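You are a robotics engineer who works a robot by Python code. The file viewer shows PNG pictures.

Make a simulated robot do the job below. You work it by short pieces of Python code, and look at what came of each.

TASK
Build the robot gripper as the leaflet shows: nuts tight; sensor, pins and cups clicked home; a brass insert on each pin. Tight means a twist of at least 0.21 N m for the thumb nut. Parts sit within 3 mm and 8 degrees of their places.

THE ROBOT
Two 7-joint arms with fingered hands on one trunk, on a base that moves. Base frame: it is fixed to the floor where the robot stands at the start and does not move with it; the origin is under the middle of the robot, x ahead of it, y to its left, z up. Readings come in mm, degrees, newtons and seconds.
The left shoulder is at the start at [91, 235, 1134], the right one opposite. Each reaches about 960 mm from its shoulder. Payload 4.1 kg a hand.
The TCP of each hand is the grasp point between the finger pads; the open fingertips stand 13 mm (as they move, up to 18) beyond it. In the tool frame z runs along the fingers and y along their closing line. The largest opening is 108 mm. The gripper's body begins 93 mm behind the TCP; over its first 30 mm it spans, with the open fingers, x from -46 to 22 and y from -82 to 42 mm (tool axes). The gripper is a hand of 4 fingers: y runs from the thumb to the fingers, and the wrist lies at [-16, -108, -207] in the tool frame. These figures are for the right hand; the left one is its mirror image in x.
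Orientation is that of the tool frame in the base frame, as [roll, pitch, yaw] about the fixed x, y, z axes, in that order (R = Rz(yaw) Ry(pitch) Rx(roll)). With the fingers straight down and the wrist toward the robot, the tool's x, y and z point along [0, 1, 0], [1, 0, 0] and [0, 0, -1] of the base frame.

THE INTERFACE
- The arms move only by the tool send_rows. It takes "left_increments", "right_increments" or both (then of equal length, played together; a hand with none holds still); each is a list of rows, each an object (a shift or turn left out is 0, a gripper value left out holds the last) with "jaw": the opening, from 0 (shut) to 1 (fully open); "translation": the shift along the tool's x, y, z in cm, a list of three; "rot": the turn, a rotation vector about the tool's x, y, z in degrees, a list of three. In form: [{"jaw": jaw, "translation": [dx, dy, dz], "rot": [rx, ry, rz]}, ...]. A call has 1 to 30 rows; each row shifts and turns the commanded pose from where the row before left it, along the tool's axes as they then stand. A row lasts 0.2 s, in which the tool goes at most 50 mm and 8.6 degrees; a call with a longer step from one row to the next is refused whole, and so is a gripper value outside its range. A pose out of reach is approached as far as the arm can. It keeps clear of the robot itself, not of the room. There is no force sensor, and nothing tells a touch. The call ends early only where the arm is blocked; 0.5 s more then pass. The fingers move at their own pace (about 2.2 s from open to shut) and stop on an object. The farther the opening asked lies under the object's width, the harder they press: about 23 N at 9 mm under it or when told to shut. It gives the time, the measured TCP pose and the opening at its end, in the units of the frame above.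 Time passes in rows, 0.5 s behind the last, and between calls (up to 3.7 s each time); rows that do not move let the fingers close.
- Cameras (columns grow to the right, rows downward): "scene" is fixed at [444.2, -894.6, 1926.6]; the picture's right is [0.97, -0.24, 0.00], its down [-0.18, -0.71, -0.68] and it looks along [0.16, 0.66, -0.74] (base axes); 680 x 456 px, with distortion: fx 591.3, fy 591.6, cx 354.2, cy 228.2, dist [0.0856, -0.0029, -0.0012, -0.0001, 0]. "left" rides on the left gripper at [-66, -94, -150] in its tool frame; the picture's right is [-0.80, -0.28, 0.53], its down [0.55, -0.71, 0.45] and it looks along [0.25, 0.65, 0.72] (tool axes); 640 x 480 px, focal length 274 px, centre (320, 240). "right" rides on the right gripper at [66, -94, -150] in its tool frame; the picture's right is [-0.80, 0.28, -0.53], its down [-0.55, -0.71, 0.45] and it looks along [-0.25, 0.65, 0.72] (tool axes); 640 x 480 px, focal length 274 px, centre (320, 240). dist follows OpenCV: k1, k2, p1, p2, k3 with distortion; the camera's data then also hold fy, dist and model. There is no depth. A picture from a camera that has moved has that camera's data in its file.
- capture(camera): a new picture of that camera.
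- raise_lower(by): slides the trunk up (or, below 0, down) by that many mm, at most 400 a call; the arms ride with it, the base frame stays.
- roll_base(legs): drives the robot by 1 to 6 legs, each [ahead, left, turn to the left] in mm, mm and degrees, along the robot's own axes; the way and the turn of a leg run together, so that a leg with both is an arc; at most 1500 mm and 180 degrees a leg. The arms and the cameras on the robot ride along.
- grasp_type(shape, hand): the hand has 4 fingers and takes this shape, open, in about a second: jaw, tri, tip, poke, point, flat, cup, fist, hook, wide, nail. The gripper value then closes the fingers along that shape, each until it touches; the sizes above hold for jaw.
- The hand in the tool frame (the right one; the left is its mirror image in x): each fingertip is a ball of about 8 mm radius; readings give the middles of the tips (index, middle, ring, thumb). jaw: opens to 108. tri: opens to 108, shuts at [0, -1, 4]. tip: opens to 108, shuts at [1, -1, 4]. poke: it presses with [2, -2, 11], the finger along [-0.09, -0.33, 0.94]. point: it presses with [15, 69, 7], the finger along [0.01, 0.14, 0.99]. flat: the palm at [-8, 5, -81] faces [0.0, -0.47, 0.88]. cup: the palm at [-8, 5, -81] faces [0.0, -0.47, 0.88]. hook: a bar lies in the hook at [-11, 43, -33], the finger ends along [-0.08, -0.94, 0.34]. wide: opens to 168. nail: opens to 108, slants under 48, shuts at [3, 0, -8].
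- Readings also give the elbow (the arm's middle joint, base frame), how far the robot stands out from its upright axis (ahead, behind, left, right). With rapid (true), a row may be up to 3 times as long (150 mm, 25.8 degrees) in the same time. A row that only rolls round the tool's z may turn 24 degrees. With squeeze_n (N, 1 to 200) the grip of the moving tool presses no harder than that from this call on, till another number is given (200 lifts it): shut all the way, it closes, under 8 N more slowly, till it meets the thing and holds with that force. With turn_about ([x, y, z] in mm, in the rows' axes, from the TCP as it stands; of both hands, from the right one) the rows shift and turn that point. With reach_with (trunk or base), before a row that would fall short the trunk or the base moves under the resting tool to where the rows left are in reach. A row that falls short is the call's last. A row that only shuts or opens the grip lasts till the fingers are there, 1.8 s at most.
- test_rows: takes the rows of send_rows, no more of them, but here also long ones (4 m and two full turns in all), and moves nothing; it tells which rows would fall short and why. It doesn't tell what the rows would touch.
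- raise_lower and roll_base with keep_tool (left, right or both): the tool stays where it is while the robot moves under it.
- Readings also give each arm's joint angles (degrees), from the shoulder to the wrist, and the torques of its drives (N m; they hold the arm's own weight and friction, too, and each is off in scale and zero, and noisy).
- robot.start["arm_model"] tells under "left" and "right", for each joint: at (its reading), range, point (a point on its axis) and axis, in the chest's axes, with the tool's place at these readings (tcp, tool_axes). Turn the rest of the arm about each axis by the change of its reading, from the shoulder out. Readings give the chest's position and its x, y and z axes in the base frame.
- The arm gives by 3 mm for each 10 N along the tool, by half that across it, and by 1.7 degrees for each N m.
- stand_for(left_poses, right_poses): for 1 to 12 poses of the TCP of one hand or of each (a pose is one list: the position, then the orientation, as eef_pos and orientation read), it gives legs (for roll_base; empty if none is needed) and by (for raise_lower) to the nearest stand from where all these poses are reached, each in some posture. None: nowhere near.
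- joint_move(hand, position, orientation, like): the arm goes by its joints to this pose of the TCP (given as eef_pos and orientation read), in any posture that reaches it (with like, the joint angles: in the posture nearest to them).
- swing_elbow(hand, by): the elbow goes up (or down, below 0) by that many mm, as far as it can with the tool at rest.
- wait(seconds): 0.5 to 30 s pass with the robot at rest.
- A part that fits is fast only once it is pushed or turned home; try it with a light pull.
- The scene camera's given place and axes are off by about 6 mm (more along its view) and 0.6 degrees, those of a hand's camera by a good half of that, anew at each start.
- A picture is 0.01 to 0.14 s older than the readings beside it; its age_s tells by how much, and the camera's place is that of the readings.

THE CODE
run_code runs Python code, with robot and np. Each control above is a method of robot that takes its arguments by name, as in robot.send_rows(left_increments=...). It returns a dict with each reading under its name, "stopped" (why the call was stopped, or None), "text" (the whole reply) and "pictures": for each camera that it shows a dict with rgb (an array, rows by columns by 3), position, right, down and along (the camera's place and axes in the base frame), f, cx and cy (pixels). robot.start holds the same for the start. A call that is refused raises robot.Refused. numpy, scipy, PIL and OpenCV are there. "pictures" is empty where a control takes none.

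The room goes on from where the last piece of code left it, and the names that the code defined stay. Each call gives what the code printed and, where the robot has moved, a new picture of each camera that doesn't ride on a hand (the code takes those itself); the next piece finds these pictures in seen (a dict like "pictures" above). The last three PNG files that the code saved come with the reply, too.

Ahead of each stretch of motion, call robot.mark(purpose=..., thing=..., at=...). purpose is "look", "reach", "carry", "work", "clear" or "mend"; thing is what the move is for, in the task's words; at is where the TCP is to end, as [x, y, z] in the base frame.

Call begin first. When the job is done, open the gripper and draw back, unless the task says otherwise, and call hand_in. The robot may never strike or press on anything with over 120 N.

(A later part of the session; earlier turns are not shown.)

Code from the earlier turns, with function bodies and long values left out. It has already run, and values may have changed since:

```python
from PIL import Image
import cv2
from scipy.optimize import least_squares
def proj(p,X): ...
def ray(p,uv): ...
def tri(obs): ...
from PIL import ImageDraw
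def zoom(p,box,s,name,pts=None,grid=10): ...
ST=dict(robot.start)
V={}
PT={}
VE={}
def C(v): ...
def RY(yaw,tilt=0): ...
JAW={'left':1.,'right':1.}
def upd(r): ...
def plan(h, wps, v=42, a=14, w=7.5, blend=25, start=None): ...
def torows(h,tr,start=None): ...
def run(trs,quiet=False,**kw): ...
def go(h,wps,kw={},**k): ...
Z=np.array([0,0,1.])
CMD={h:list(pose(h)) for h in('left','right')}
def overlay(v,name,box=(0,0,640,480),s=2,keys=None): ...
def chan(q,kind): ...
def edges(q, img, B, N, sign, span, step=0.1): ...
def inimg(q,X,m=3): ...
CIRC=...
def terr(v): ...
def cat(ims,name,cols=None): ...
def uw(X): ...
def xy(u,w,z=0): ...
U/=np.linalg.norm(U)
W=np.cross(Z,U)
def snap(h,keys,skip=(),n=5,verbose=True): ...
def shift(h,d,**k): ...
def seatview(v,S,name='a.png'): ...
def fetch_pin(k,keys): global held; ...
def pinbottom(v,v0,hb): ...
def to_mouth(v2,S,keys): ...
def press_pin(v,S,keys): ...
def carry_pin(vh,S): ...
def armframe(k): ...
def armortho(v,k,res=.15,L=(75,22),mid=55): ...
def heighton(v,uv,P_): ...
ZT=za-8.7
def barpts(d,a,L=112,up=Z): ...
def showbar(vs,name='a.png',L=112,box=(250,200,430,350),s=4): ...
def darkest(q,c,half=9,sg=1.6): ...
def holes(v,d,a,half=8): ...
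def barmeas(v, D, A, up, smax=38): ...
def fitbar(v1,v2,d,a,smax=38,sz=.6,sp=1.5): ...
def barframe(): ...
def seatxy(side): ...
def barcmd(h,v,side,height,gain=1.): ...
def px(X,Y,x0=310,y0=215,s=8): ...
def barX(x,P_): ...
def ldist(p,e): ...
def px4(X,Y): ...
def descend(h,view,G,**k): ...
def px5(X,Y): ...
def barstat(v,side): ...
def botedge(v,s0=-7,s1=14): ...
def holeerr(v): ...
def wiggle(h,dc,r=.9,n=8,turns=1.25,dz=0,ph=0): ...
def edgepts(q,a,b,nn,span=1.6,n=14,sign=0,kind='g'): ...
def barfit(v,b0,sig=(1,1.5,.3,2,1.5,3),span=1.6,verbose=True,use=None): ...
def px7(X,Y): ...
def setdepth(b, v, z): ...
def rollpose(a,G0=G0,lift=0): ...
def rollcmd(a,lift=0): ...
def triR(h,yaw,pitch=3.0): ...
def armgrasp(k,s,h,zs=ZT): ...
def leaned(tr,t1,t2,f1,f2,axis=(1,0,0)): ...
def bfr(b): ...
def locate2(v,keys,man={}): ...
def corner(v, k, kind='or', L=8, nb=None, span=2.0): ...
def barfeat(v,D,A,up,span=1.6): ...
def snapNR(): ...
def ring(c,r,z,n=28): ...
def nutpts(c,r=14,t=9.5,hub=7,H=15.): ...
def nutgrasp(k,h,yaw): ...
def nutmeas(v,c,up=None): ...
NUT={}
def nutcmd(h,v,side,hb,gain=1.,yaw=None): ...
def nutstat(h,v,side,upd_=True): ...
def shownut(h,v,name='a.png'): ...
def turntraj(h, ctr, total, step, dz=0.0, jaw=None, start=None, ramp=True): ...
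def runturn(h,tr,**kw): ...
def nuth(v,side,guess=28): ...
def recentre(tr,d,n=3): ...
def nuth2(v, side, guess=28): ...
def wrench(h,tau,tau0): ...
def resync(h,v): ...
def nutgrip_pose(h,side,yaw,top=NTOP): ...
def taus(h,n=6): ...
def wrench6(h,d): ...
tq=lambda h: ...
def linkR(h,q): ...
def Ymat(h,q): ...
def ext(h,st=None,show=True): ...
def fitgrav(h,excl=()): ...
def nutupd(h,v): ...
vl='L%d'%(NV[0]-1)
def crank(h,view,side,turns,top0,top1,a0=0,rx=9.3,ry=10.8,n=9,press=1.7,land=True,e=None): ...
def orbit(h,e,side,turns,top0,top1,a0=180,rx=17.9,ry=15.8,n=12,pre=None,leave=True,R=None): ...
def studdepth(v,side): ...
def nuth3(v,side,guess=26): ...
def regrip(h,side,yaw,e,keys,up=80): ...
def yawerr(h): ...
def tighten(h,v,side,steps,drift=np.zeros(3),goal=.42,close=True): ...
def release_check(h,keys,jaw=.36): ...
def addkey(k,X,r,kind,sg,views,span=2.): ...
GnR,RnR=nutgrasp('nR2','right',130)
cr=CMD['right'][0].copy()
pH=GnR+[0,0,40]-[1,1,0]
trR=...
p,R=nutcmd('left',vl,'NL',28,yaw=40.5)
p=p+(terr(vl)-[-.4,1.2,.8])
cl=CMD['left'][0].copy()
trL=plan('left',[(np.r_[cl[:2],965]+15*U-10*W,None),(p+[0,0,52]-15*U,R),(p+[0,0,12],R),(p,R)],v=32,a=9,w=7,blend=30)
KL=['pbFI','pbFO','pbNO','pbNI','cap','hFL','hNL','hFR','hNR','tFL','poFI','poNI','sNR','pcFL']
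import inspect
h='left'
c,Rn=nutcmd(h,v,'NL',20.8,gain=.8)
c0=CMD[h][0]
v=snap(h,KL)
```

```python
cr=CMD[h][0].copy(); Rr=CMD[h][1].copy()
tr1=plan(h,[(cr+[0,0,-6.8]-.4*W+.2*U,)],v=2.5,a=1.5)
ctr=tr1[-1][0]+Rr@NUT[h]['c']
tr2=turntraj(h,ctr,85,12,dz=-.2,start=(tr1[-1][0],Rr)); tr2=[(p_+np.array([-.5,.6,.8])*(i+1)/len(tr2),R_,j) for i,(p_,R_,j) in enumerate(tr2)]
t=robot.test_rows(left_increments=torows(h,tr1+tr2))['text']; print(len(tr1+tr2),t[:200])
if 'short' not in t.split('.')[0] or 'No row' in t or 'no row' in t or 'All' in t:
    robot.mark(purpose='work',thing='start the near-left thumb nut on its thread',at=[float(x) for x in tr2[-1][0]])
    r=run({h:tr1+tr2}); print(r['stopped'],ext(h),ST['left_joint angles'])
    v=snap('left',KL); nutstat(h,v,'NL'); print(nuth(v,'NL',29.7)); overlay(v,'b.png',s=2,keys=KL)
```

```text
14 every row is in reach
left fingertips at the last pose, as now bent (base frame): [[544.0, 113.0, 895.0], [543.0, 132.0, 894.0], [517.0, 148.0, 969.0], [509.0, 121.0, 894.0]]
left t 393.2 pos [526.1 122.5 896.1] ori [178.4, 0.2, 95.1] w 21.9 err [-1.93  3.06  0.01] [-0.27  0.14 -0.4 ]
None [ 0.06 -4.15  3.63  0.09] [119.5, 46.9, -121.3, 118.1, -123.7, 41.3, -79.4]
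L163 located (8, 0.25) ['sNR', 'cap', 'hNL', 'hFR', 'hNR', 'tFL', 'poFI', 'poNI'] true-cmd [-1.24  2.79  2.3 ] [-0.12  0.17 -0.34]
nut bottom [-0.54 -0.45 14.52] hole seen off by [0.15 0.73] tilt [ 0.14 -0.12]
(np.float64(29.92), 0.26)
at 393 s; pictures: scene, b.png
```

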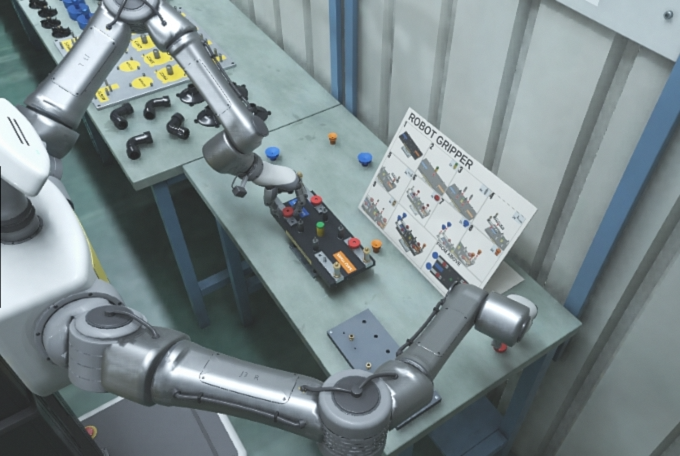

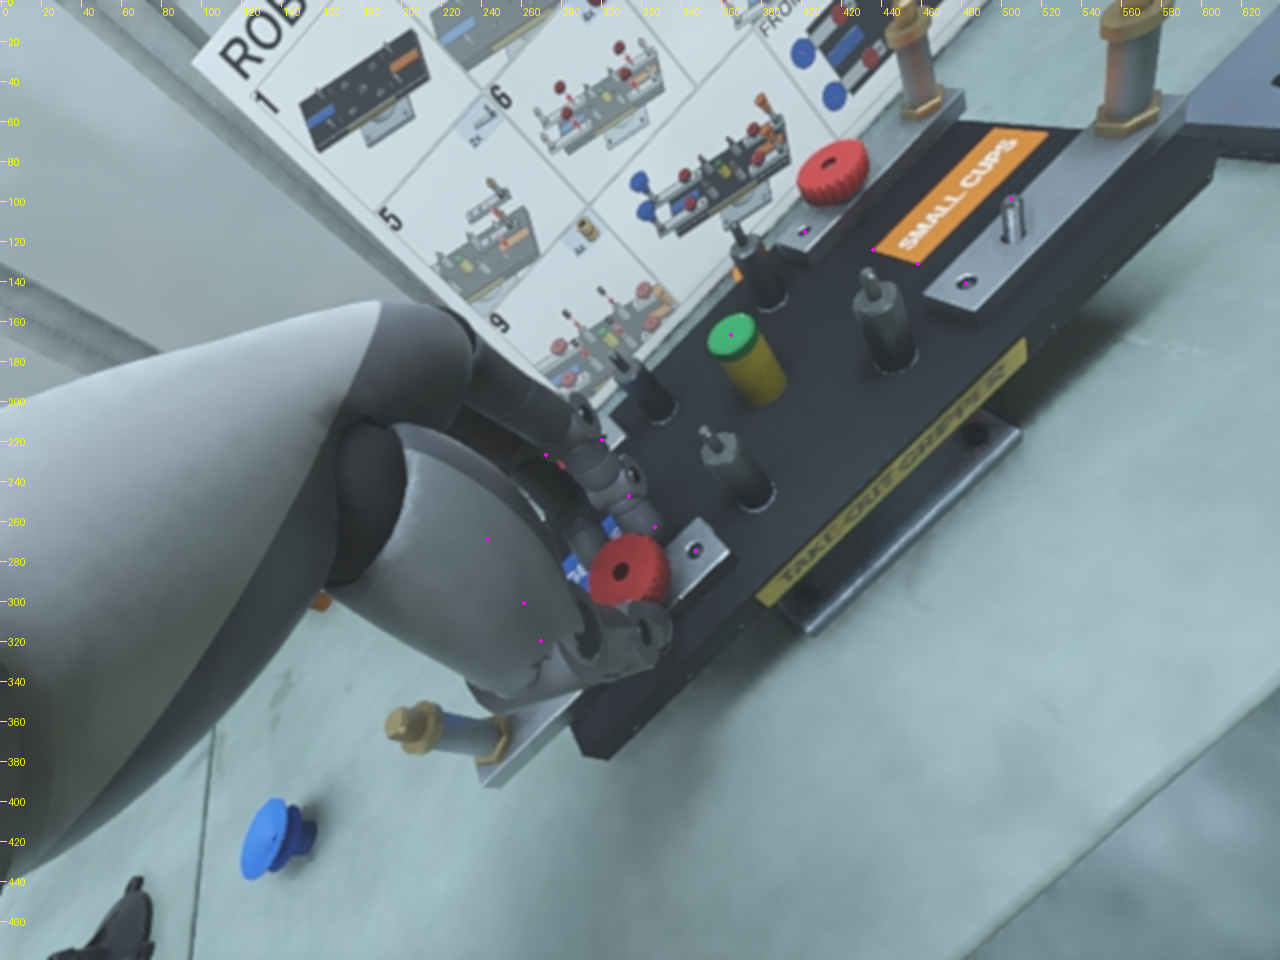

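```python
KL2=['cap','hNL','hFR','hNR','poFI','poNI','sNR','poFO','poNO']
c0=CMD[h][0].copy(); Rp=RY(110,-1.8)
robot.mark(purpose='work',thing='spin the near-left thumb nut down with a fingertip',at=[float(x) for x in seatxy('NL')[1]+[0,0,35]])
run({h:[(c0,CMD[h][1],.36)]},quiet=True)
go(h,[(c0+[0,0,14],),(c0+[0,0,36],Rp)],v=16,a=7,w=8.4,blend=6)
r=upd(robot.grasp_type(shape='poke',hand=h)); JAW[h]=1.; print(ST['left_fingertips'])
v=snap(h,KL2); print('nut top',nuth(v,'NL',29.7),nuth3(v,'NL',29.7)); overlay(v,'a.png',s=2,keys=KL2)
```

```text
left t 396.2 pos [527.2 121.7 934.7] ori [178.0, 0.4, 109.7] w 39.5 err [-0.83  2.26  2.61] [-0.31 -0.32 -0.3 ]
[[-2.4, 6.2, 5.3], [9.9, -4.1, -48.3], [27.1, -8.1, -56.8], [-5.9, -1.2, -41.7]]
L164 located (9, 0.16) ['sNR', 'cap', 'hNL', 'hFR', 'hNR', 'poFI', 'poFO', 'poNO', 'poNI'] true-cmd [-1.03  1.49  2.85] [-0.21 -0.26 -0.31]
nut top (np.float64(29.76), 0.1) (30.07, 0.41, 0.05)
at 398 s; pictures: scene, a.png
```

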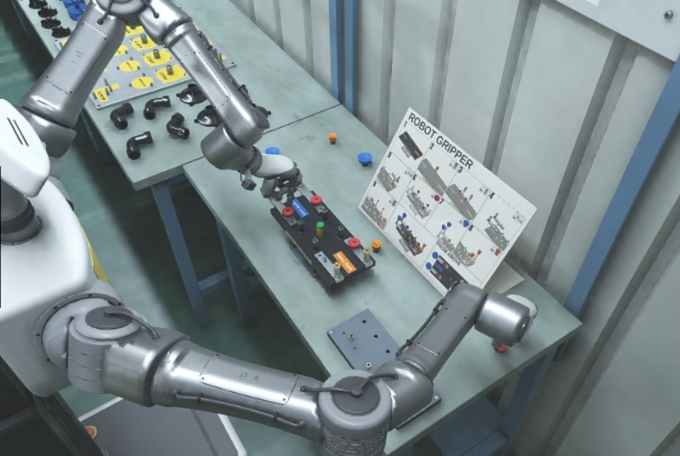

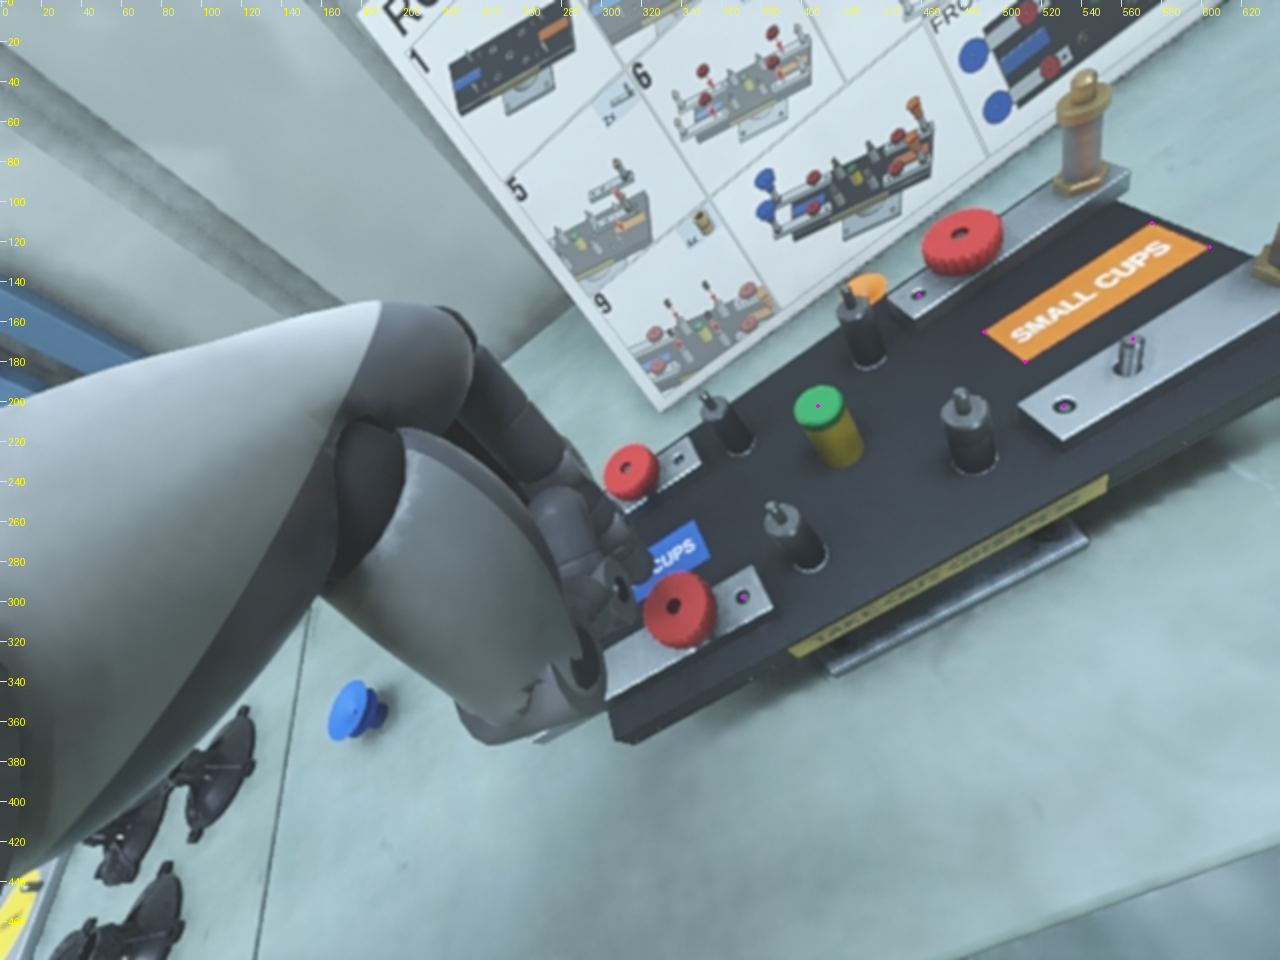

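```python
eL=np.array([-1.,1.9,2.4])
tr=orbit(h,eL,'NL',4,29.9,27.5,a0=180,pre=[CMD[h][0]+[0,0,-4]-4*U]); print(len(tr))
ok=[robot.test_rows(left_increments=torows(h,tr[:30]))['text'][:22]]; print(ok,[uw(x[0]).round().tolist() for x in tr[:10]])
r=run({h:tr}); print(r['stopped'],ST['left_fingertips'],ext(h))
v=snap(h,KL2); print('nut top',nuth(v,'NL',27.5),nuth3(v,'NL',27.5)); zoom(C(v),(275,225,385,335),8,'a.png')
```

```text
56
['every row is in reach\n'] [[-87.0, -41.0, 58.0], [-96.0, -45.0, 52.0], [-105.0, -49.0, 45.0], [-110.0, -51.0, 37.0], [-111.0, -50.0, 29.0], [-111.0, -50.0, 26.0], [-105.0, -43.0, 26.0], [-100.0, -35.0, 26.0], [-94.0, -29.0, 26.0], [-85.0, -27.0, 26.0]]
left t 410.0 pos [519.5 146.1 893.1] ori [178.2, 0.3, 109.6] w 0.0 err [-1.85  0.59 -0.39] [-0.28 -0.1  -0.4 ]
None [[-2.0, 3.4, 4.3], [10.6, -4.2, -51.0], [27.2, -8.3, -60.3], [-6.1, -3.1, -43.7]] [-0.03 -0.79  1.38 -0.01]
L165 located (6, 0.13) ['cap', 'hNL', 'hFR', 'hNR', 'poFI', 'poNI'] true-cmd [-0.94  0.97  0.97] [-0.37  0.01 -0.34]
nut top (np.float64(27.15), 0.06) (27.51, 0.35, 0.06)
at 410 s; pictures: scene, a.png
```

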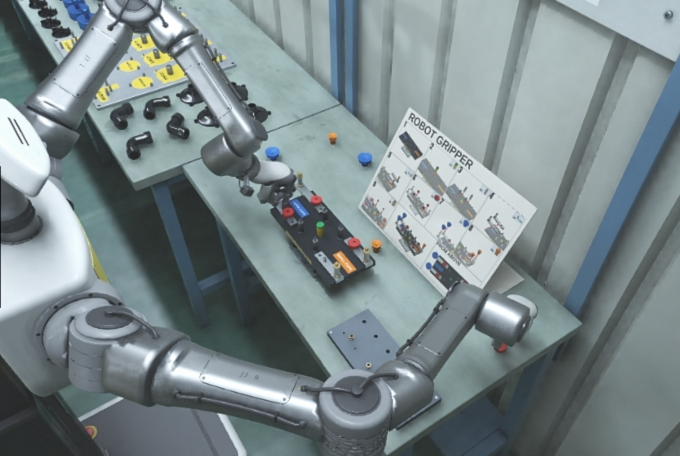

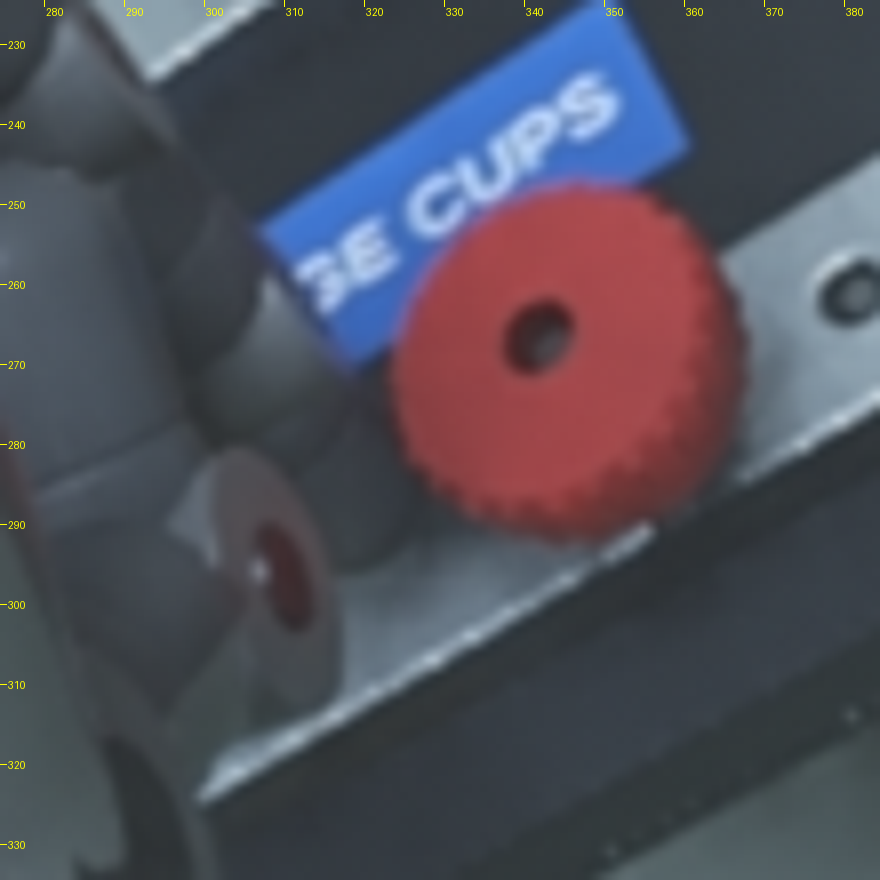

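```python
eL=np.array([-1.,1.5,1.2])
tr=orbit(h,eL,'NL',2+2/12,27.3,25.9,a0=160); print(len(tr))
r=run({h:tr}); print(r['stopped'],ST['left_fingertips'],ext(h))
v=snap(h,KL2); print('nut top',nuth(v,'NL',26),nuth3(v,'NL',26)); zoom(C(v),(275,225,385,335),8,'a.png')
```

```text
28
left t 416.1 pos [545.3 130.4 894.8] ori [178.2, 0.3, 109.6] w 0.0 err [-1.62  2.01  1.41] [-0.28 -0.1  -0.4 ]
None [[-1.6, 1.0, 2.5], [10.6, -4.2, -51.0], [27.2, -8.3, -60.3], [-6.1, -3.1, -43.7]] [ 0.38 -0.46 -1.09 -0.03]
L166 located (8, 0.12) ['sNR', 'cap', 'hNL', 'hFR', 'hNR', 'poFI', 'poFO', 'poNI'] true-cmd [-0.65  1.11  2.51] [-0.22 -0.04 -0.3 ]
nut top (np.float64(25.97), 0.14) (26.13, 0.4, 0.06)
at 416 s; pictures: scene, a.png
```

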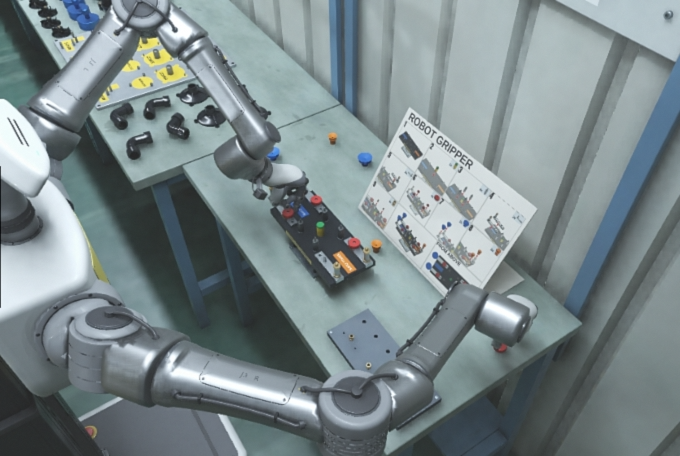

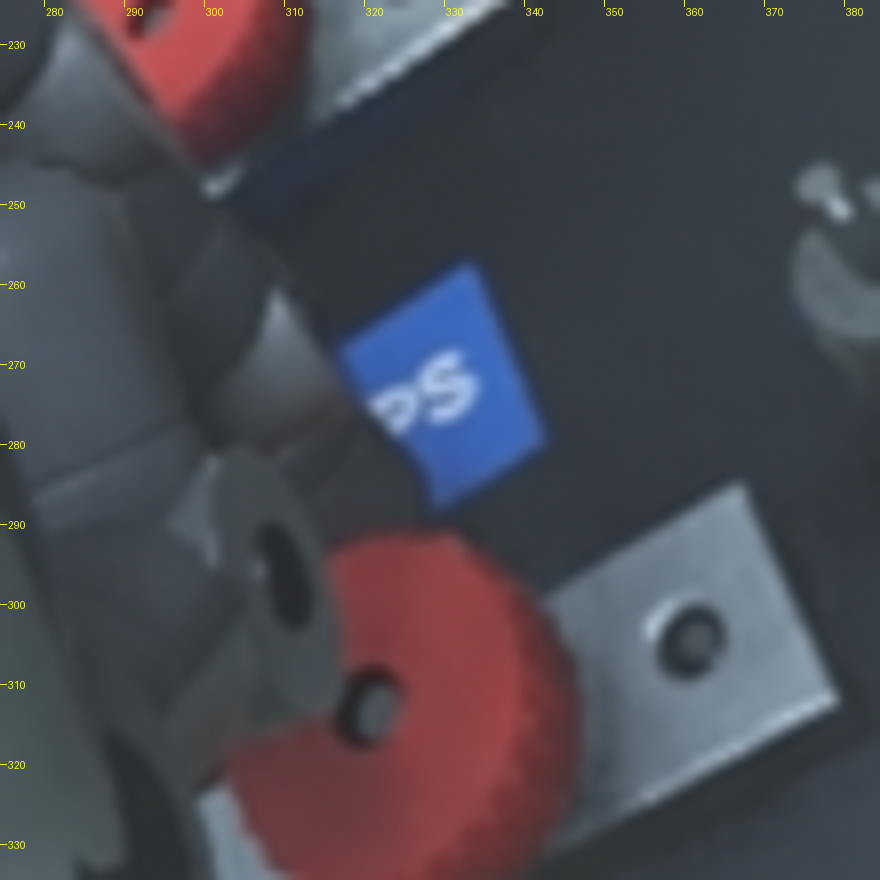

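```python
tr=orbit(h,eL,'NL',10/12,26.1,25.6,a0=85); print(len(tr))
r=run({h:tr}); print(r['stopped'],ST['left_fingertips'],ext(h))
v=snap(h,KL2); print('nut top',nuth(v,'NL',25.6),nuth3(v,'NL',25.6)); zoom(C(v),(275,225,385,335),8,'a.png')
```

```text
12
left t 419.2 pos [532.8 145.3 896.1] ori [178.2, 0.3, 109.6] w 0.0 err [-2.27  2.23  2.71] [-0.28 -0.1  -0.4 ]
None [[-2.1, 1.6, 3.9], [10.6, -4.2, -51.0], [27.2, -8.3, -60.3], [-6.1, -3.1, -43.7]] [-0.33  0.11 -0.45 -0.02]
L167 located (6, 0.1) ['cap', 'hNL', 'hFR', 'hNR', 'poFI', 'poNI'] true-cmd [-1.04  1.79  2.13] [-0.32 -0.06 -0.39]
nut top (np.float64(25.76), 0.07) (26.05, 0.39, 0.07)
at 419 s; pictures: scene, a.png
```

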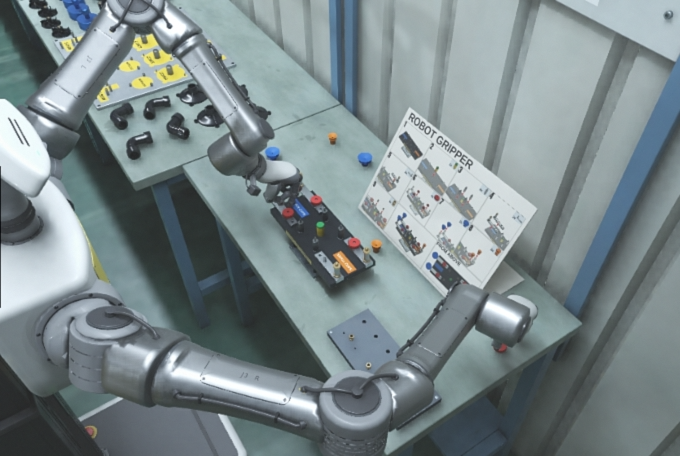

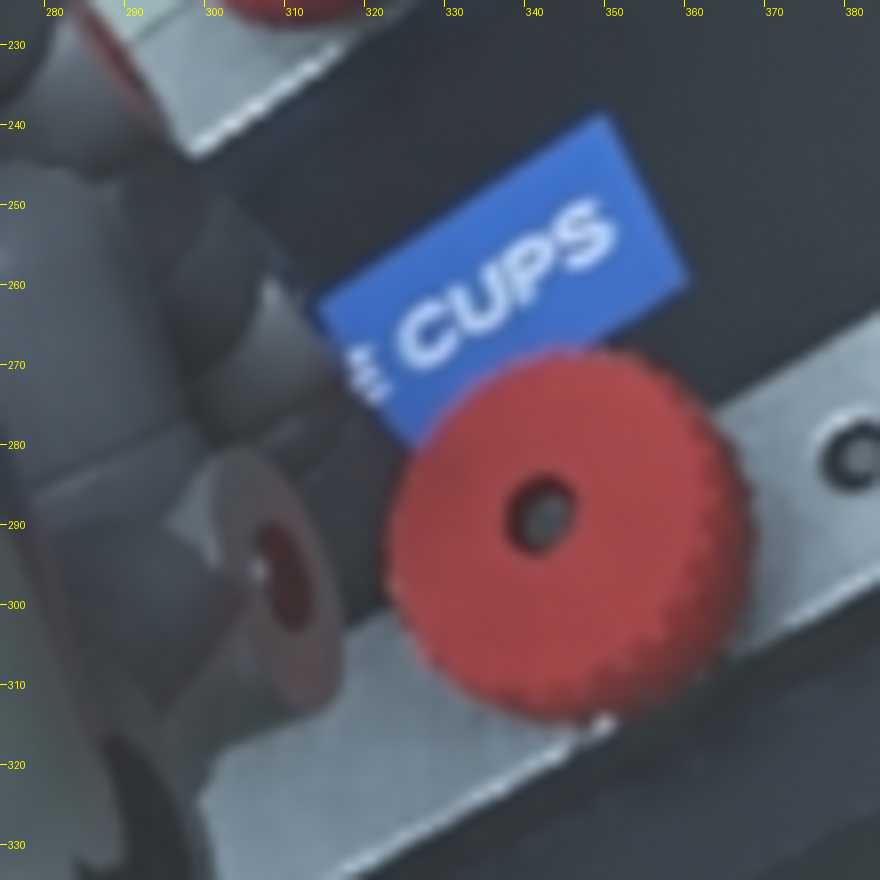

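```python
for vv in sorted([k for k in V if k[0] in 'LR' and k[1:].isdigit() and 128<=int(k[1:])<=167],key=lambda k:int(k[1:])):
    side='FL' if int(vv[1:])<=141 else ('FR' if vv[0]=='R' else 'NL')
    for g in (30,28,26):
        try:
            a=nuth(vv,side,g)
            if a[1]<.6 and abs(a[0]-g)<1.3: print(vv,side,a,nuth3(vv,side,a[0])); break
        except Exception as e: pass
```

```text
L128 FL (np.float64(28.61), 0.09) (26.36, 1.51, 0.11)
L129 FL (np.float64(28.9), 0.07) (29.26, 0.16, 0.07)
L130 FL (np.float64(28.95), 0.11) (29.31, 0.17, 0.06)
L131 FL (np.float64(27.76), 0.02) (28.09, 0.32, 0.06)
L132 FL (np.float64(26.96), 0.1) (27.35, 0.26, 0.06)
L133 FL (np.float64(26.26), 0.09) (26.65, 0.28, 0.06)
L134 FL (np.float64(25.56), 0.09) (26.07, 0.24, 0.05)
L135 FL (np.float64(24.72), 0.32) (25.15, 0.26, 0.04)
L136 FL (np.float64(25.53), 0.04) (25.78, 0.27, 0.13)
L137 FL (np.float64(26.72), 0.03) (25.99, 0.31, 0.1)
L138 FL (np.float64(25.54), 0.06) (26.04, 0.08, 0.06)
L139 FL (np.float64(25.55), 0.07) (25.92, 0.25, 0.05)
L140 FL (np.float64(25.67), 0.11) (25.99, 0.33, 0.05)
L141 FL (np.float64(25.71), 0.04) (26.11, 0.28, 0.11)
R148 FR (np.float64(29.07), 0.39) (29.12, 0.18, 0.08)
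R149 FR (np.float64(29.57), 0.01) (29.46, 0.14, 0.07)
R150 FR (np.float64(29.96), 0.05) (29.46, 0.27, 0.06)
R151 FR (np.float64(27.76), 0.03) (27.49, 0.44, 0.05)
R152 FR (np.float64(26.42), 0.02) (26.02, 0.28, 0.05)
R153 FR (np.float64(25.55), 0.05) (25.5, 0.26, 0.05)
R154 FR (np.float64(25.48), 0.09) (25.52, 0.14, 0.08)
R155 FR (np.float64(25.68), 0.19) (25.52, 0.37, 0.08)
R156 FR (np.float64(25.78), 0.12) (25.72, 0.25, 0.07)
R157 FR (np.float64(25.39), 0.04) (25.46, 0.13, 0.04)
R158 FR (np.float64(25.23), 0.32) (25.41, 0.05, 0.06)
L163 NL (np.float64(29.92), 0.26) (30.2, 0.29, 0.1)
L164 NL (np.float64(29.76), 0.1) (30.07, 0.41, 0.05)
L165 NL (np.float64(27.15), 0.06) (27.51, 0.35, 0.06)
L166 NL (np.float64(25.97), 0.14) (26.13, 0.4, 0.06)
L167 NL (np.float64(25.76), 0.07) (26.05, 0.39, 0.07)
at 419 s; pictures: none, as the robot has not moved
```

```python
KL3=['pbFI','pbFO','pbNO','pbNI','cap','hFL','hNL','tFL','pcFL']
v=regrip('left','NL',180,np.array([-1.,2.8,2.]),KL3); zoom(C(v),(240,200,420,360),6,'a.png')
```

```text
left t 422.1 pos [529.3 123.4 950.5] ori [178.5, 0.1, 179.8] w 0.0 err [-0.97  2.32  1.57] [-0.3 -0.1 -0.2]
L168 located (9, 0.11) ['cap', 'hFL', 'hNL', 'tFL', 'pbFI', 'pbFO', 'pbNO', 'pbNI', 'pcFL'] true-cmd [-1.22  3.44  1.32] [-0.3  -0.17 -0.26]
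left t 425.2 pos [529.2 121.3 894. ] ori [178.5, 0.0, 179.7] w 41.6 err [-1.28  0.87  0.2 ] [-0.3  0.  -0.3]
L169 located (8, 0.17) ['cap', 'hFL', 'tFL', 'pbFI', 'pbFO', 'pbNO', 'pbNI', 'pcFL'] true-cmd [-0.77  2.6   0.58] [-0.3  -0.1  -0.26]
nut in hand [ 1.64 -0.62 -1.22] ext [ 0.43 -0.86  1.23  0.06]
at 425 s; pictures: scene, a.png
```

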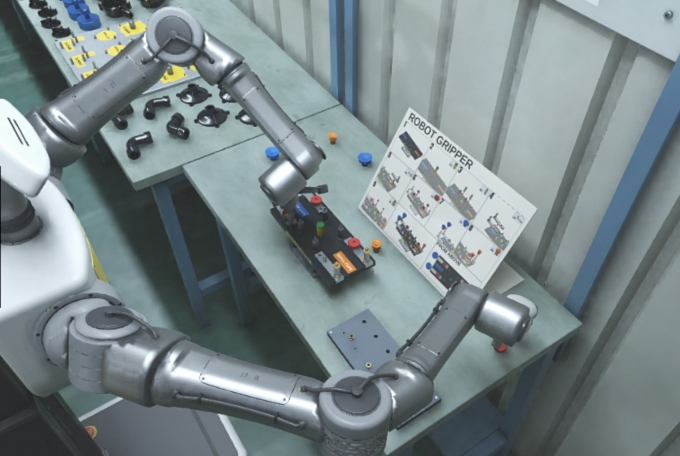

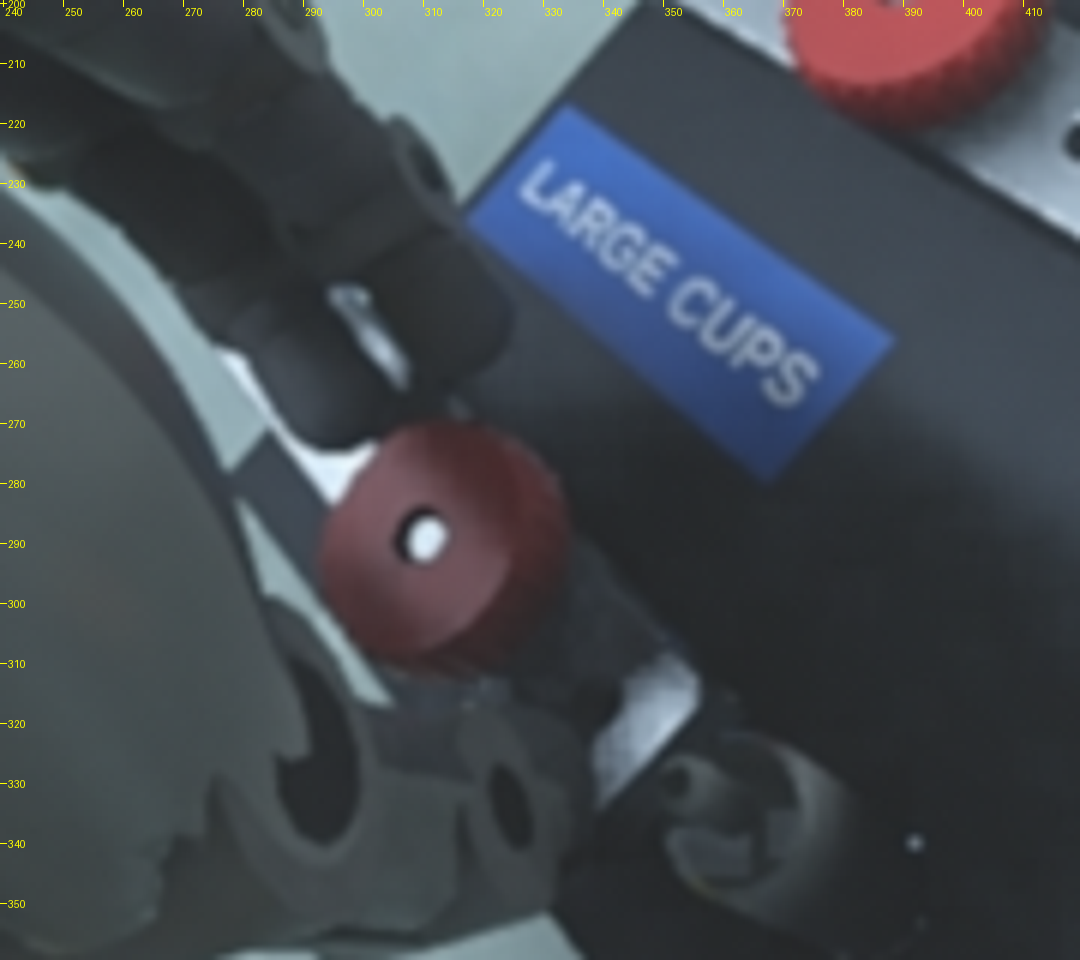

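```python
x=tighten('left',v,'NL',(45,25),drift=np.array([0,0,0]))
print(ST['left_joint angles'])
v2=snap('left',KL3[4:]+['hFR','hNR','poFI','poNI']); zoom(C(v2),(270,240,370,340),8,'a.png')
```

```text
grip 19.3 [[-10.5, 15.0, 4.4], [8.8, 16.4, 4.3], [26.5, -8.0, -65.0], [0.7, -19.2, 3.0]]
gripped [ 0.03 -0.68  1.62  0.08] -0.4
45 None ext [5.41 0.04 4.42 0.3 ] lag 0.3 err [-1.8  3.3  1.1] [[-8.5, 14.8, 4.5], [9.5, 16.6, 3.9], [26.6, -4.6, -70.7], [0.7, -19.2, 3.0]]
70 None ext [ 9.3   0.71 -1.3   0.48] lag 0.4 err [-2.5  4.5  1. ] [[-11.2, 15.2, 3.6], [9.8, 15.5, 4.3], [26.6, -4.6, -70.7], [0.7, -19.2, 3.0]]
[124.0, 38.8, -125.6, 116.9, -119.8, 47.3, -61.9]
L170 located (8, 0.15) ['cap', 'hFL', 'hNL', 'hFR', 'hNR', 'tFL', 'poFI', 'poNI'] true-cmd [-1.43  4.13  1.31] [-0.15 -0.23  0.29]
at 431 s; pictures: scene, a.png
```

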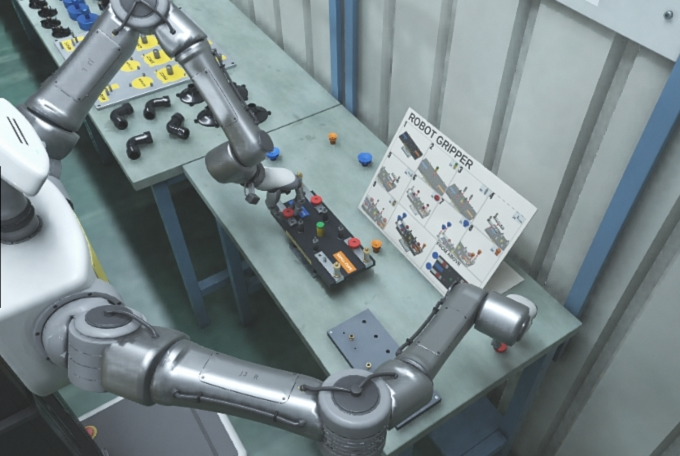

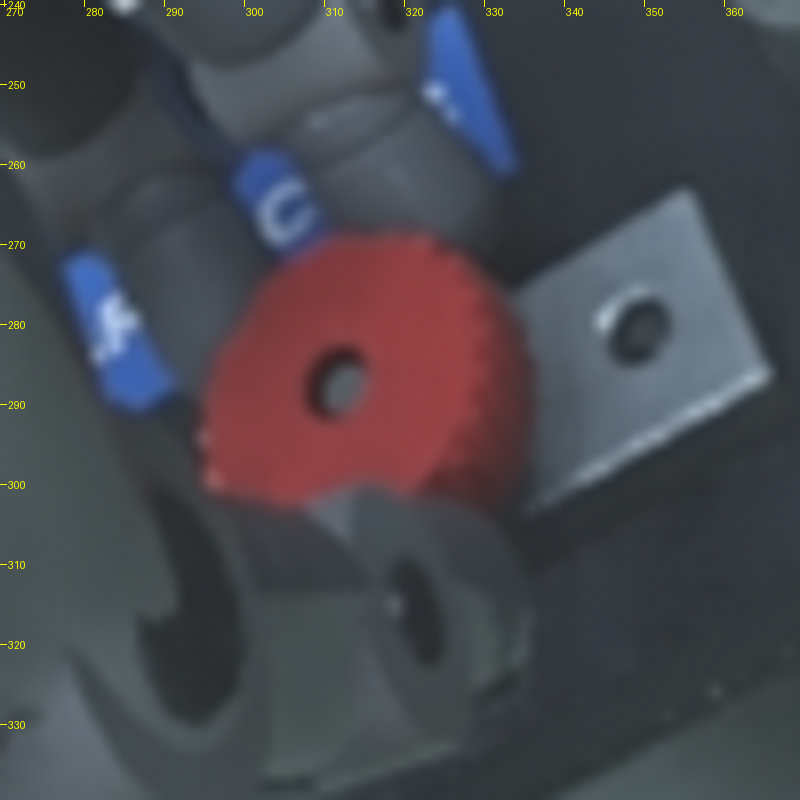

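```python
robot.mark(purpose='clear',thing='near-left thumb nut',at=[float(x) for x in CMD['left'][0]])
v=release_check('left',KL2+['hFL']); print(nuth(v,'NL',25.5),nuth3(v,'NL',25.5))
for vv in ['L88','L135','L143','L159','R142','R149','L161','L164']:
    if vv in V: 
        q=C(vv); print(vv,proj(q,xy(-195,245,ZT+25-870.1)).round(),proj(q,PT['bc1']).round())
print({k:uw(PT[k]).round(1).tolist() for k in ['bc1','oc1','oc2','nR2','i1','i2','i3','i4']},{k:CIRC.get(k) for k in ['bc1','oc1','oc2','i1']})
```

```text
spring back [0.23 0.   0.62] 0.5 -> N m 0.37 torques [ 9.96 -0.47  0.98  0.48]
(np.float64(25.75), 0.01) (25.96, 0.5, 0.09)
L88 [304. 156.] [124. 136.]
L135 [382. 155.] [248. 232.]
L143 [693. 130.] [324. 465.]
L159 [469.  72.] [296. 151.]
R142 [335. 141.] [211.  32.]
R149 [130.  69.] [-373.  -58.]
L161 [467.  68.] [293. 148.]
L164 [255. 208.] [177. 355.]
{'bc1': [-378.5, 68.4, -45.8], 'oc1': [69.2, 116.2, -48.2], 'oc2': [-346.8, 250.7, -48.2], 'nR2': [444.3, 177.5, -54.2], 'i1': [256.8, -81.4, -41.9], 'i2': [334.0, -90.2, -41.9], 'i3': [413.0, -91.5, -41.9], 'i4': [446.5, -90.7, -41.9]} {'bc1': None, 'oc1': None, 'oc2': None, 'i1': (3, 'g', 1)}
at 432 s; pictures: scene
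```

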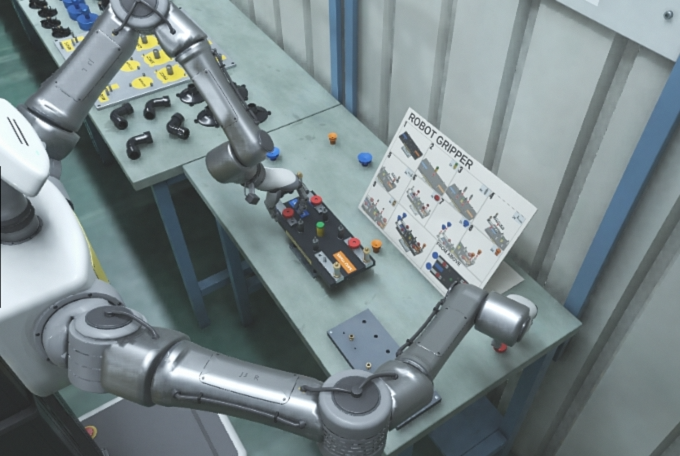

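```python
PT['bc2']=xy(-195,245,824.3-870.1)
def views_of(X,maxd=520):
    out=[]
    for vv in V:
        if V[vv]['cam']=='scene' or vv not in VE: continue
        q=C(vv); d=X-q['position']; D=np.linalg.norm(d)
        if d@q['along']>30 and D<maxd and inimg(q,X,30):
            u=proj(q,X).astype(int); px=q['rgb'][u[1]-2:u[1]+3,u[0]-2:u[0]+3].reshape(-1,3).mean(0).astype(int)
            if abs(px[0]-px[2])>60: out.append((vv,int(D),int(np.degrees(np.arcsin(-d[2]/D))),int(np.degrees(np.arctan2(d@W,d@U)))))
    return out
for k in ['bc1','bc2','oc1','oc2']: print(k,views_of(PT[k]))
```

```text
bc1 [('R18', 495, 23, 159), ('R19', 482, 19, 159), ('R20', 503, 19, 152), ('R21', 499, 17, 152), ('R22', 499, 17, 152), ('R23', 505, 19, 152), ('R24', 505, 19, 152), ('R26', 517, 24, -179), ('R27', 517, 24, -179), ('R28', 516, 24, -179), ('R29', 514, 23, -179), ('R30', 516, 23, -179), ('R31', 514, 23, -179), ('R32', 514, 23, 179), ('R33', 513, 23, -179), ('R34', 513, 23, -179), ('L64', 421, 32, 160), ('L65', 418, 31, 159), ('L66', 418, 31, 159), ('L67', 411, 29, 159), ('L68', 417, 30, 159), ('L69', 447, 27, 155), ('L70', 443, 27, 155), ('L71', 458, 28, 155), ('L72', 450, 26, 155), ('L73', 451, 26, 155), ('L74', 455, 28, 155), ('L75', 441, 31, 161), ('L76', 439, 30, 161), ('L77', 437, 30, 161), ('L78', 431, 29, 161), ('L79', 430, 28, 161), ('L80', 427, 28, 161), ('L84', 474, 27, 149), ('L88', 232, 28, 97), ('L92', 447, 30, 148), ('L93', 443, 30, 148), ('L94', 442, 30, 148), ('L95', 440, 29, 148), ('L96', 435, 28, 148), ('L97', 432, 27, 148), ('L122', 446, 30, 161), ('L124', 443, 29, 161), ('L125', 442, 29, 161), ('L126', 440, 29, 161), ('L127', 440, 29, 161), ('L131', 404, 31, 157), ('L134', 413, 30, 158), ('L135', 493, 32, 175), ('L138', 450, 27, 164), ('L159', 474, 28, 168), ('L161',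 473, 28, 169), ('L162', 471, 27, 169), ('L163', 452, 28, 146), ('L164', 485, 30, 149), ('L165', 444, 28, 148), ('L166', 456, 27, 152), ('L167', 444, 28, 150), ('L168', 492, 32, 169), ('L169', 466, 26, 169), ('L170', 465, 26, 150), ('L171', 465, 26, 150), ('L172', 467, 26, 150)]
bc2 []
oc1 [('L0', 512, 60, 54), ('R17', 422, 44, 124), ('R30', 211, 76, 123), ('R60', 339, 55, 123), ('L64', 304, 48, 56), ('L65', 302, 47, 56), ('L66', 302, 47, 56), ('L67', 293, 45, 56), ('L68', 299, 46, 56), ('L71', 315, 43, 69), ('L75', 298, 50, 61), ('L76', 294, 50, 61), ('L77', 292, 50, 61), ('L78', 284, 48, 61), ('L79', 282, 48, 61), ('L80', 277, 47, 61), ('L88', 502, 13, 30), ('R98', 267, 42, 125), ('R99', 243, 37, 125), ('R100', 243, 36, 125), ('R102', 301, 53, 79), ('R103', 296, 52, 79), ('R104', 293, 52, 79), ('R105', 282, 50, 79), ('R106', 280, 50, 79), ('R108', 457, 18, 167), ('R109', 458, 18, 167), ('R111', 353, 43, 83), ('R112', 350, 43, 80), ('R113', 348, 42, 82), ('R114', 346, 41, 81), ('L122', 298, 50, 63), ('L124', 294, 49, 64), ('L125', 290, 49, 64), ('L126', 288, 48, 64), ('L127', 288, 48, 64), ('L129', 297, 45, 61), ('L130', 319, 49, 61), ('L131', 307, 43, 54), ('L132', 300, 44, 53), ('L133', 295, 46, 54), ('L134', 301, 44, 56), ('L138', 270, 51, 67), ('L139', 312, 42, 56), ('L140', 322, 41, 52), ('L141', 323, 41, 53), ('R142', 312, 51, 103), ('R144', 307, 50, 104), ('R146', 304, 50, 104), ('R148', 266, 58, 44), ('R149', 318, 55, 73), ('R150', 300, 53, 78), ('R151', 289, 51, 83), ('R152', 288, 51, 83), ('R153', 292, 50, 83), ('R154', 340, 55, 104), ('R155', 297, 49, 104), ('R156', 281, 53, 64), ('R157', 273, 55, 55), ('R158', 271, 55, 55)]
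oc2 [('R16', 470, 27, 125), ('R29', 518, 23, 157), ('R30', 519, 23, 158), ('R31', 517, 23, 158), ('R32', 519, 23, 157), ('R33', 517, 23, 157), ('R34', 518, 23, 157), ('L88', 401, 16, 89), ('L117', 376, 27, 149), ('L129', 497, 25, 135), ('L133', 474, 26, 134), ('L135', 512, 31, 151), ('L136', 485, 26, 150), ('L139', 485, 25, 131), ('L140', 474, 26, 129), ('L141', 478, 26, 129), ('L143', 231, 47, 115), ('L145', 204, 39, 115), ('L147', 204, 39, 115), ('L159', 513, 26, 145), ('L161', 512, 26, 145), ('L162', 510, 25, 145), ('L169', 505, 24, 145)]
at 432 s; pictures: none, as the robot has not moved
```

```python
def crop(vv,X,mm=36,out=400,pts=None):
    # virtual camera looking at X with vertical up
    q=C(vv); d=X-q['position']; d/=np.linalg.norm(d); a=np.cross(d,Z); a/=np.linalg.norm(a); b=np.cross(a,d)
    g=(np.arange(out)+.5)/out*2*mm-mm; P=X+g[None,:,None]*a-g[:,None,None]*b; uv=proj(q,P).astype(np.float32)
    im=Image.fromarray(cv2.remap(q['rgb'],uv[...,0],uv[...,1],cv2.INTER_CUBIC)); dr=ImageDraw.Draw(im); dr.text((3,3),vv,fill=(255,255,0))
    if pts is not None:
        for p in np.reshape(pts,(-1,3)):
            r=p-q['position']; y=q['position']+r*((X-q['position'])@d)/(r@d)-X; x_,y_=(y@a+mm)/(2*mm)*out,(mm-y@b)/(2*mm)*out; dr.ellipse([x_-1,y_-1,x_+1,y_+1],fill=(255,0,255))
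    return im
def base(k): return np.r_[PT[k][:2],ZT+16]
cat([crop(a,base(k),mm) for a,k,mm in [('L88','bc1',36),('L143','bc1',36),('L145','bc1',36),('L88','bc2',60),('L159','bc2',60),('R142','bc2',60),('L143','oc2',30),('L145','oc2',30),('R99','oc1',30),('R148','oc1',30),('R108','oc1',30),('L88','oc2',30)]],'a.png',3)
```

```text
at 432 s; pictures: a.png
```

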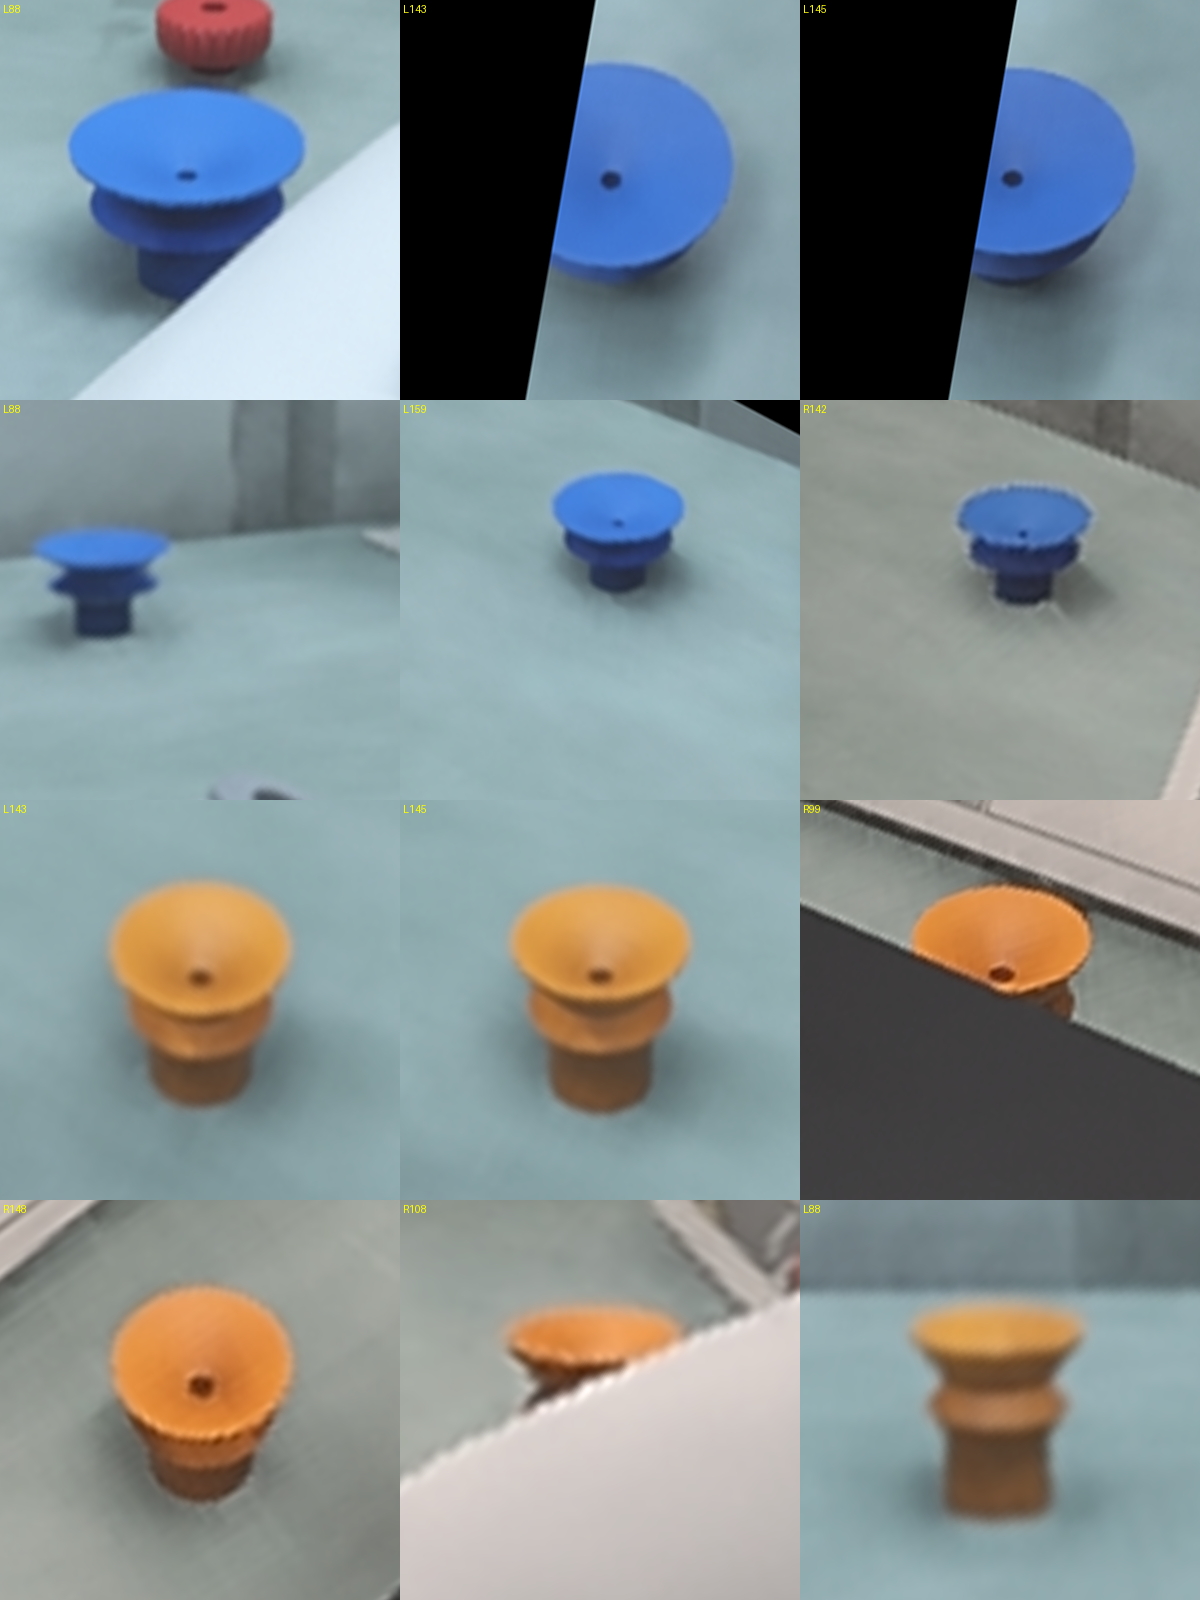

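```python
def lipedges(q,c,r,kind,span=2.5,half=100,up=Z,n=40,a_off=0):
    d=c-q['position']; a=d-(d@up)*up; a/=np.linalg.norm(a); b=np.cross(up,a); th=np.radians(a_off+np.linspace(-half,half,n))
    N=np.cos(th)[:,None]*a+np.sin(th)[:,None]*b; off,pk,ok=edges(q,chan(q,kind),c+N*r,N,-1,span); ok&=pk>.35*np.percentile(pk,75)
    return proj(q,(c+N*(r+off)[:,None])[ok])
def rays(q,uv): return np.array([ray(q,u)[1] if isinstance(ray(q,u),tuple) else ray(q,u) for u in uv])
def fitlip(c,r,views,kind,fix=None,spans=(4,2.5,2)):
    c=np.array(c,float)
    for sp in spans:
        D=[]
        for vv in views:
            q=C(vv); uv=lipedges(q,c,r,kind,sp)
            if len(uv)>8: D.append((q['position'],rays(q,uv)))
        def res(x):
            o=[]
            for p,d in D:
                E=p+d*((x[2]-p[2])/d[:,2])[:,None]; o.append((np.linalg.norm(E[:,:2]-x[:2],axis=1)-x[3])*np.sqrt(abs(d[:,2])))
            if fix: o.append(np.array([x[2]-fix[0],x[3]-fix[1]])*fix[2])
            return np.concatenate(o)
        s=least_squares(res,np.r_[c,r],loss='cauchy',f_scale=.3); c=s.x[:3]; r=s.x[3]
    return c,r,float(np.median(abs(s.fun)))
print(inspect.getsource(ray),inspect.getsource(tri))
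def blobc(vv,X,kind,R=22):
    q=C(vv); u=proj(q,X); im=chan(q,kind); yy,xx=np.mgrid[:480,:640]; m=(im>70)&((xx-u[0])**2+(yy-u[1])**2<(R*2)**2); return np.array([xx[m].mean(),yy[m].mean()])
O=[(C(a),blobc(a,PT['bc2'],'blue')) for a in ['L88','L135','L159','R142','L161']]
X=least_squares(lambda x:np.concatenate([proj(q,x)-u for q,u in O]),PT['bc2']).x; print(uw(X),X[2]-ZT)
LIP={}
for k,c,r,vs,kind in [('bc1',np.r_[PT['bc1'][:2]-2.5*U[:2],ZT+29.5],21,['L88','L143','L145','L147','L64','L75','L135','L159','L164','L168'],'blue'),('bc2',np.r_[X[:2],ZT+29.5],21,['L88','L135','L159','R142','L161','L168','R146','R154'],'blue'),('oc1',np.r_[PT['oc1'][:2],ZT+27],13.5,['R148','R157','R158','R150','R151','R102','L64','L75','R155'],'or'),('oc2',np.r_[PT['oc2'][:2],ZT+27],13.5,['L143','L145','L147','L88','L117','L135'],'or')]:
    f=fitlip(c,r,vs,kind); LIP[k]=f; print(k,uw(f[0]).round(1),'h',round(f[0][2]-ZT,2),'r',round(f[1],2),round(f[2],2))
```

```text
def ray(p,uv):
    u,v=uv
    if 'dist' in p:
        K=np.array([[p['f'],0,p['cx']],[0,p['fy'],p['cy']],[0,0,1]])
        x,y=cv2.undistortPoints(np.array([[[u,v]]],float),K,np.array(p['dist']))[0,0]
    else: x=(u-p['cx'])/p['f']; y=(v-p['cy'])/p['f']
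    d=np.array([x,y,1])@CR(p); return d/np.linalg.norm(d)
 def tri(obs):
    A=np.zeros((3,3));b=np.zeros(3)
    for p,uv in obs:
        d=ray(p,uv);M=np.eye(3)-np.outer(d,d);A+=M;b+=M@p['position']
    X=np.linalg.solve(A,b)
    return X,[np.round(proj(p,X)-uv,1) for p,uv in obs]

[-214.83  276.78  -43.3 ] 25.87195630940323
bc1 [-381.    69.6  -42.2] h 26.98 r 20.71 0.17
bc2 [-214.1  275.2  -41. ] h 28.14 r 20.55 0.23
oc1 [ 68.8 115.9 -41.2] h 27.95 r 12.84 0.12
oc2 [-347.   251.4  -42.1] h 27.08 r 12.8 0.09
at 432 s; pictures: none, as the robot has not moved
```

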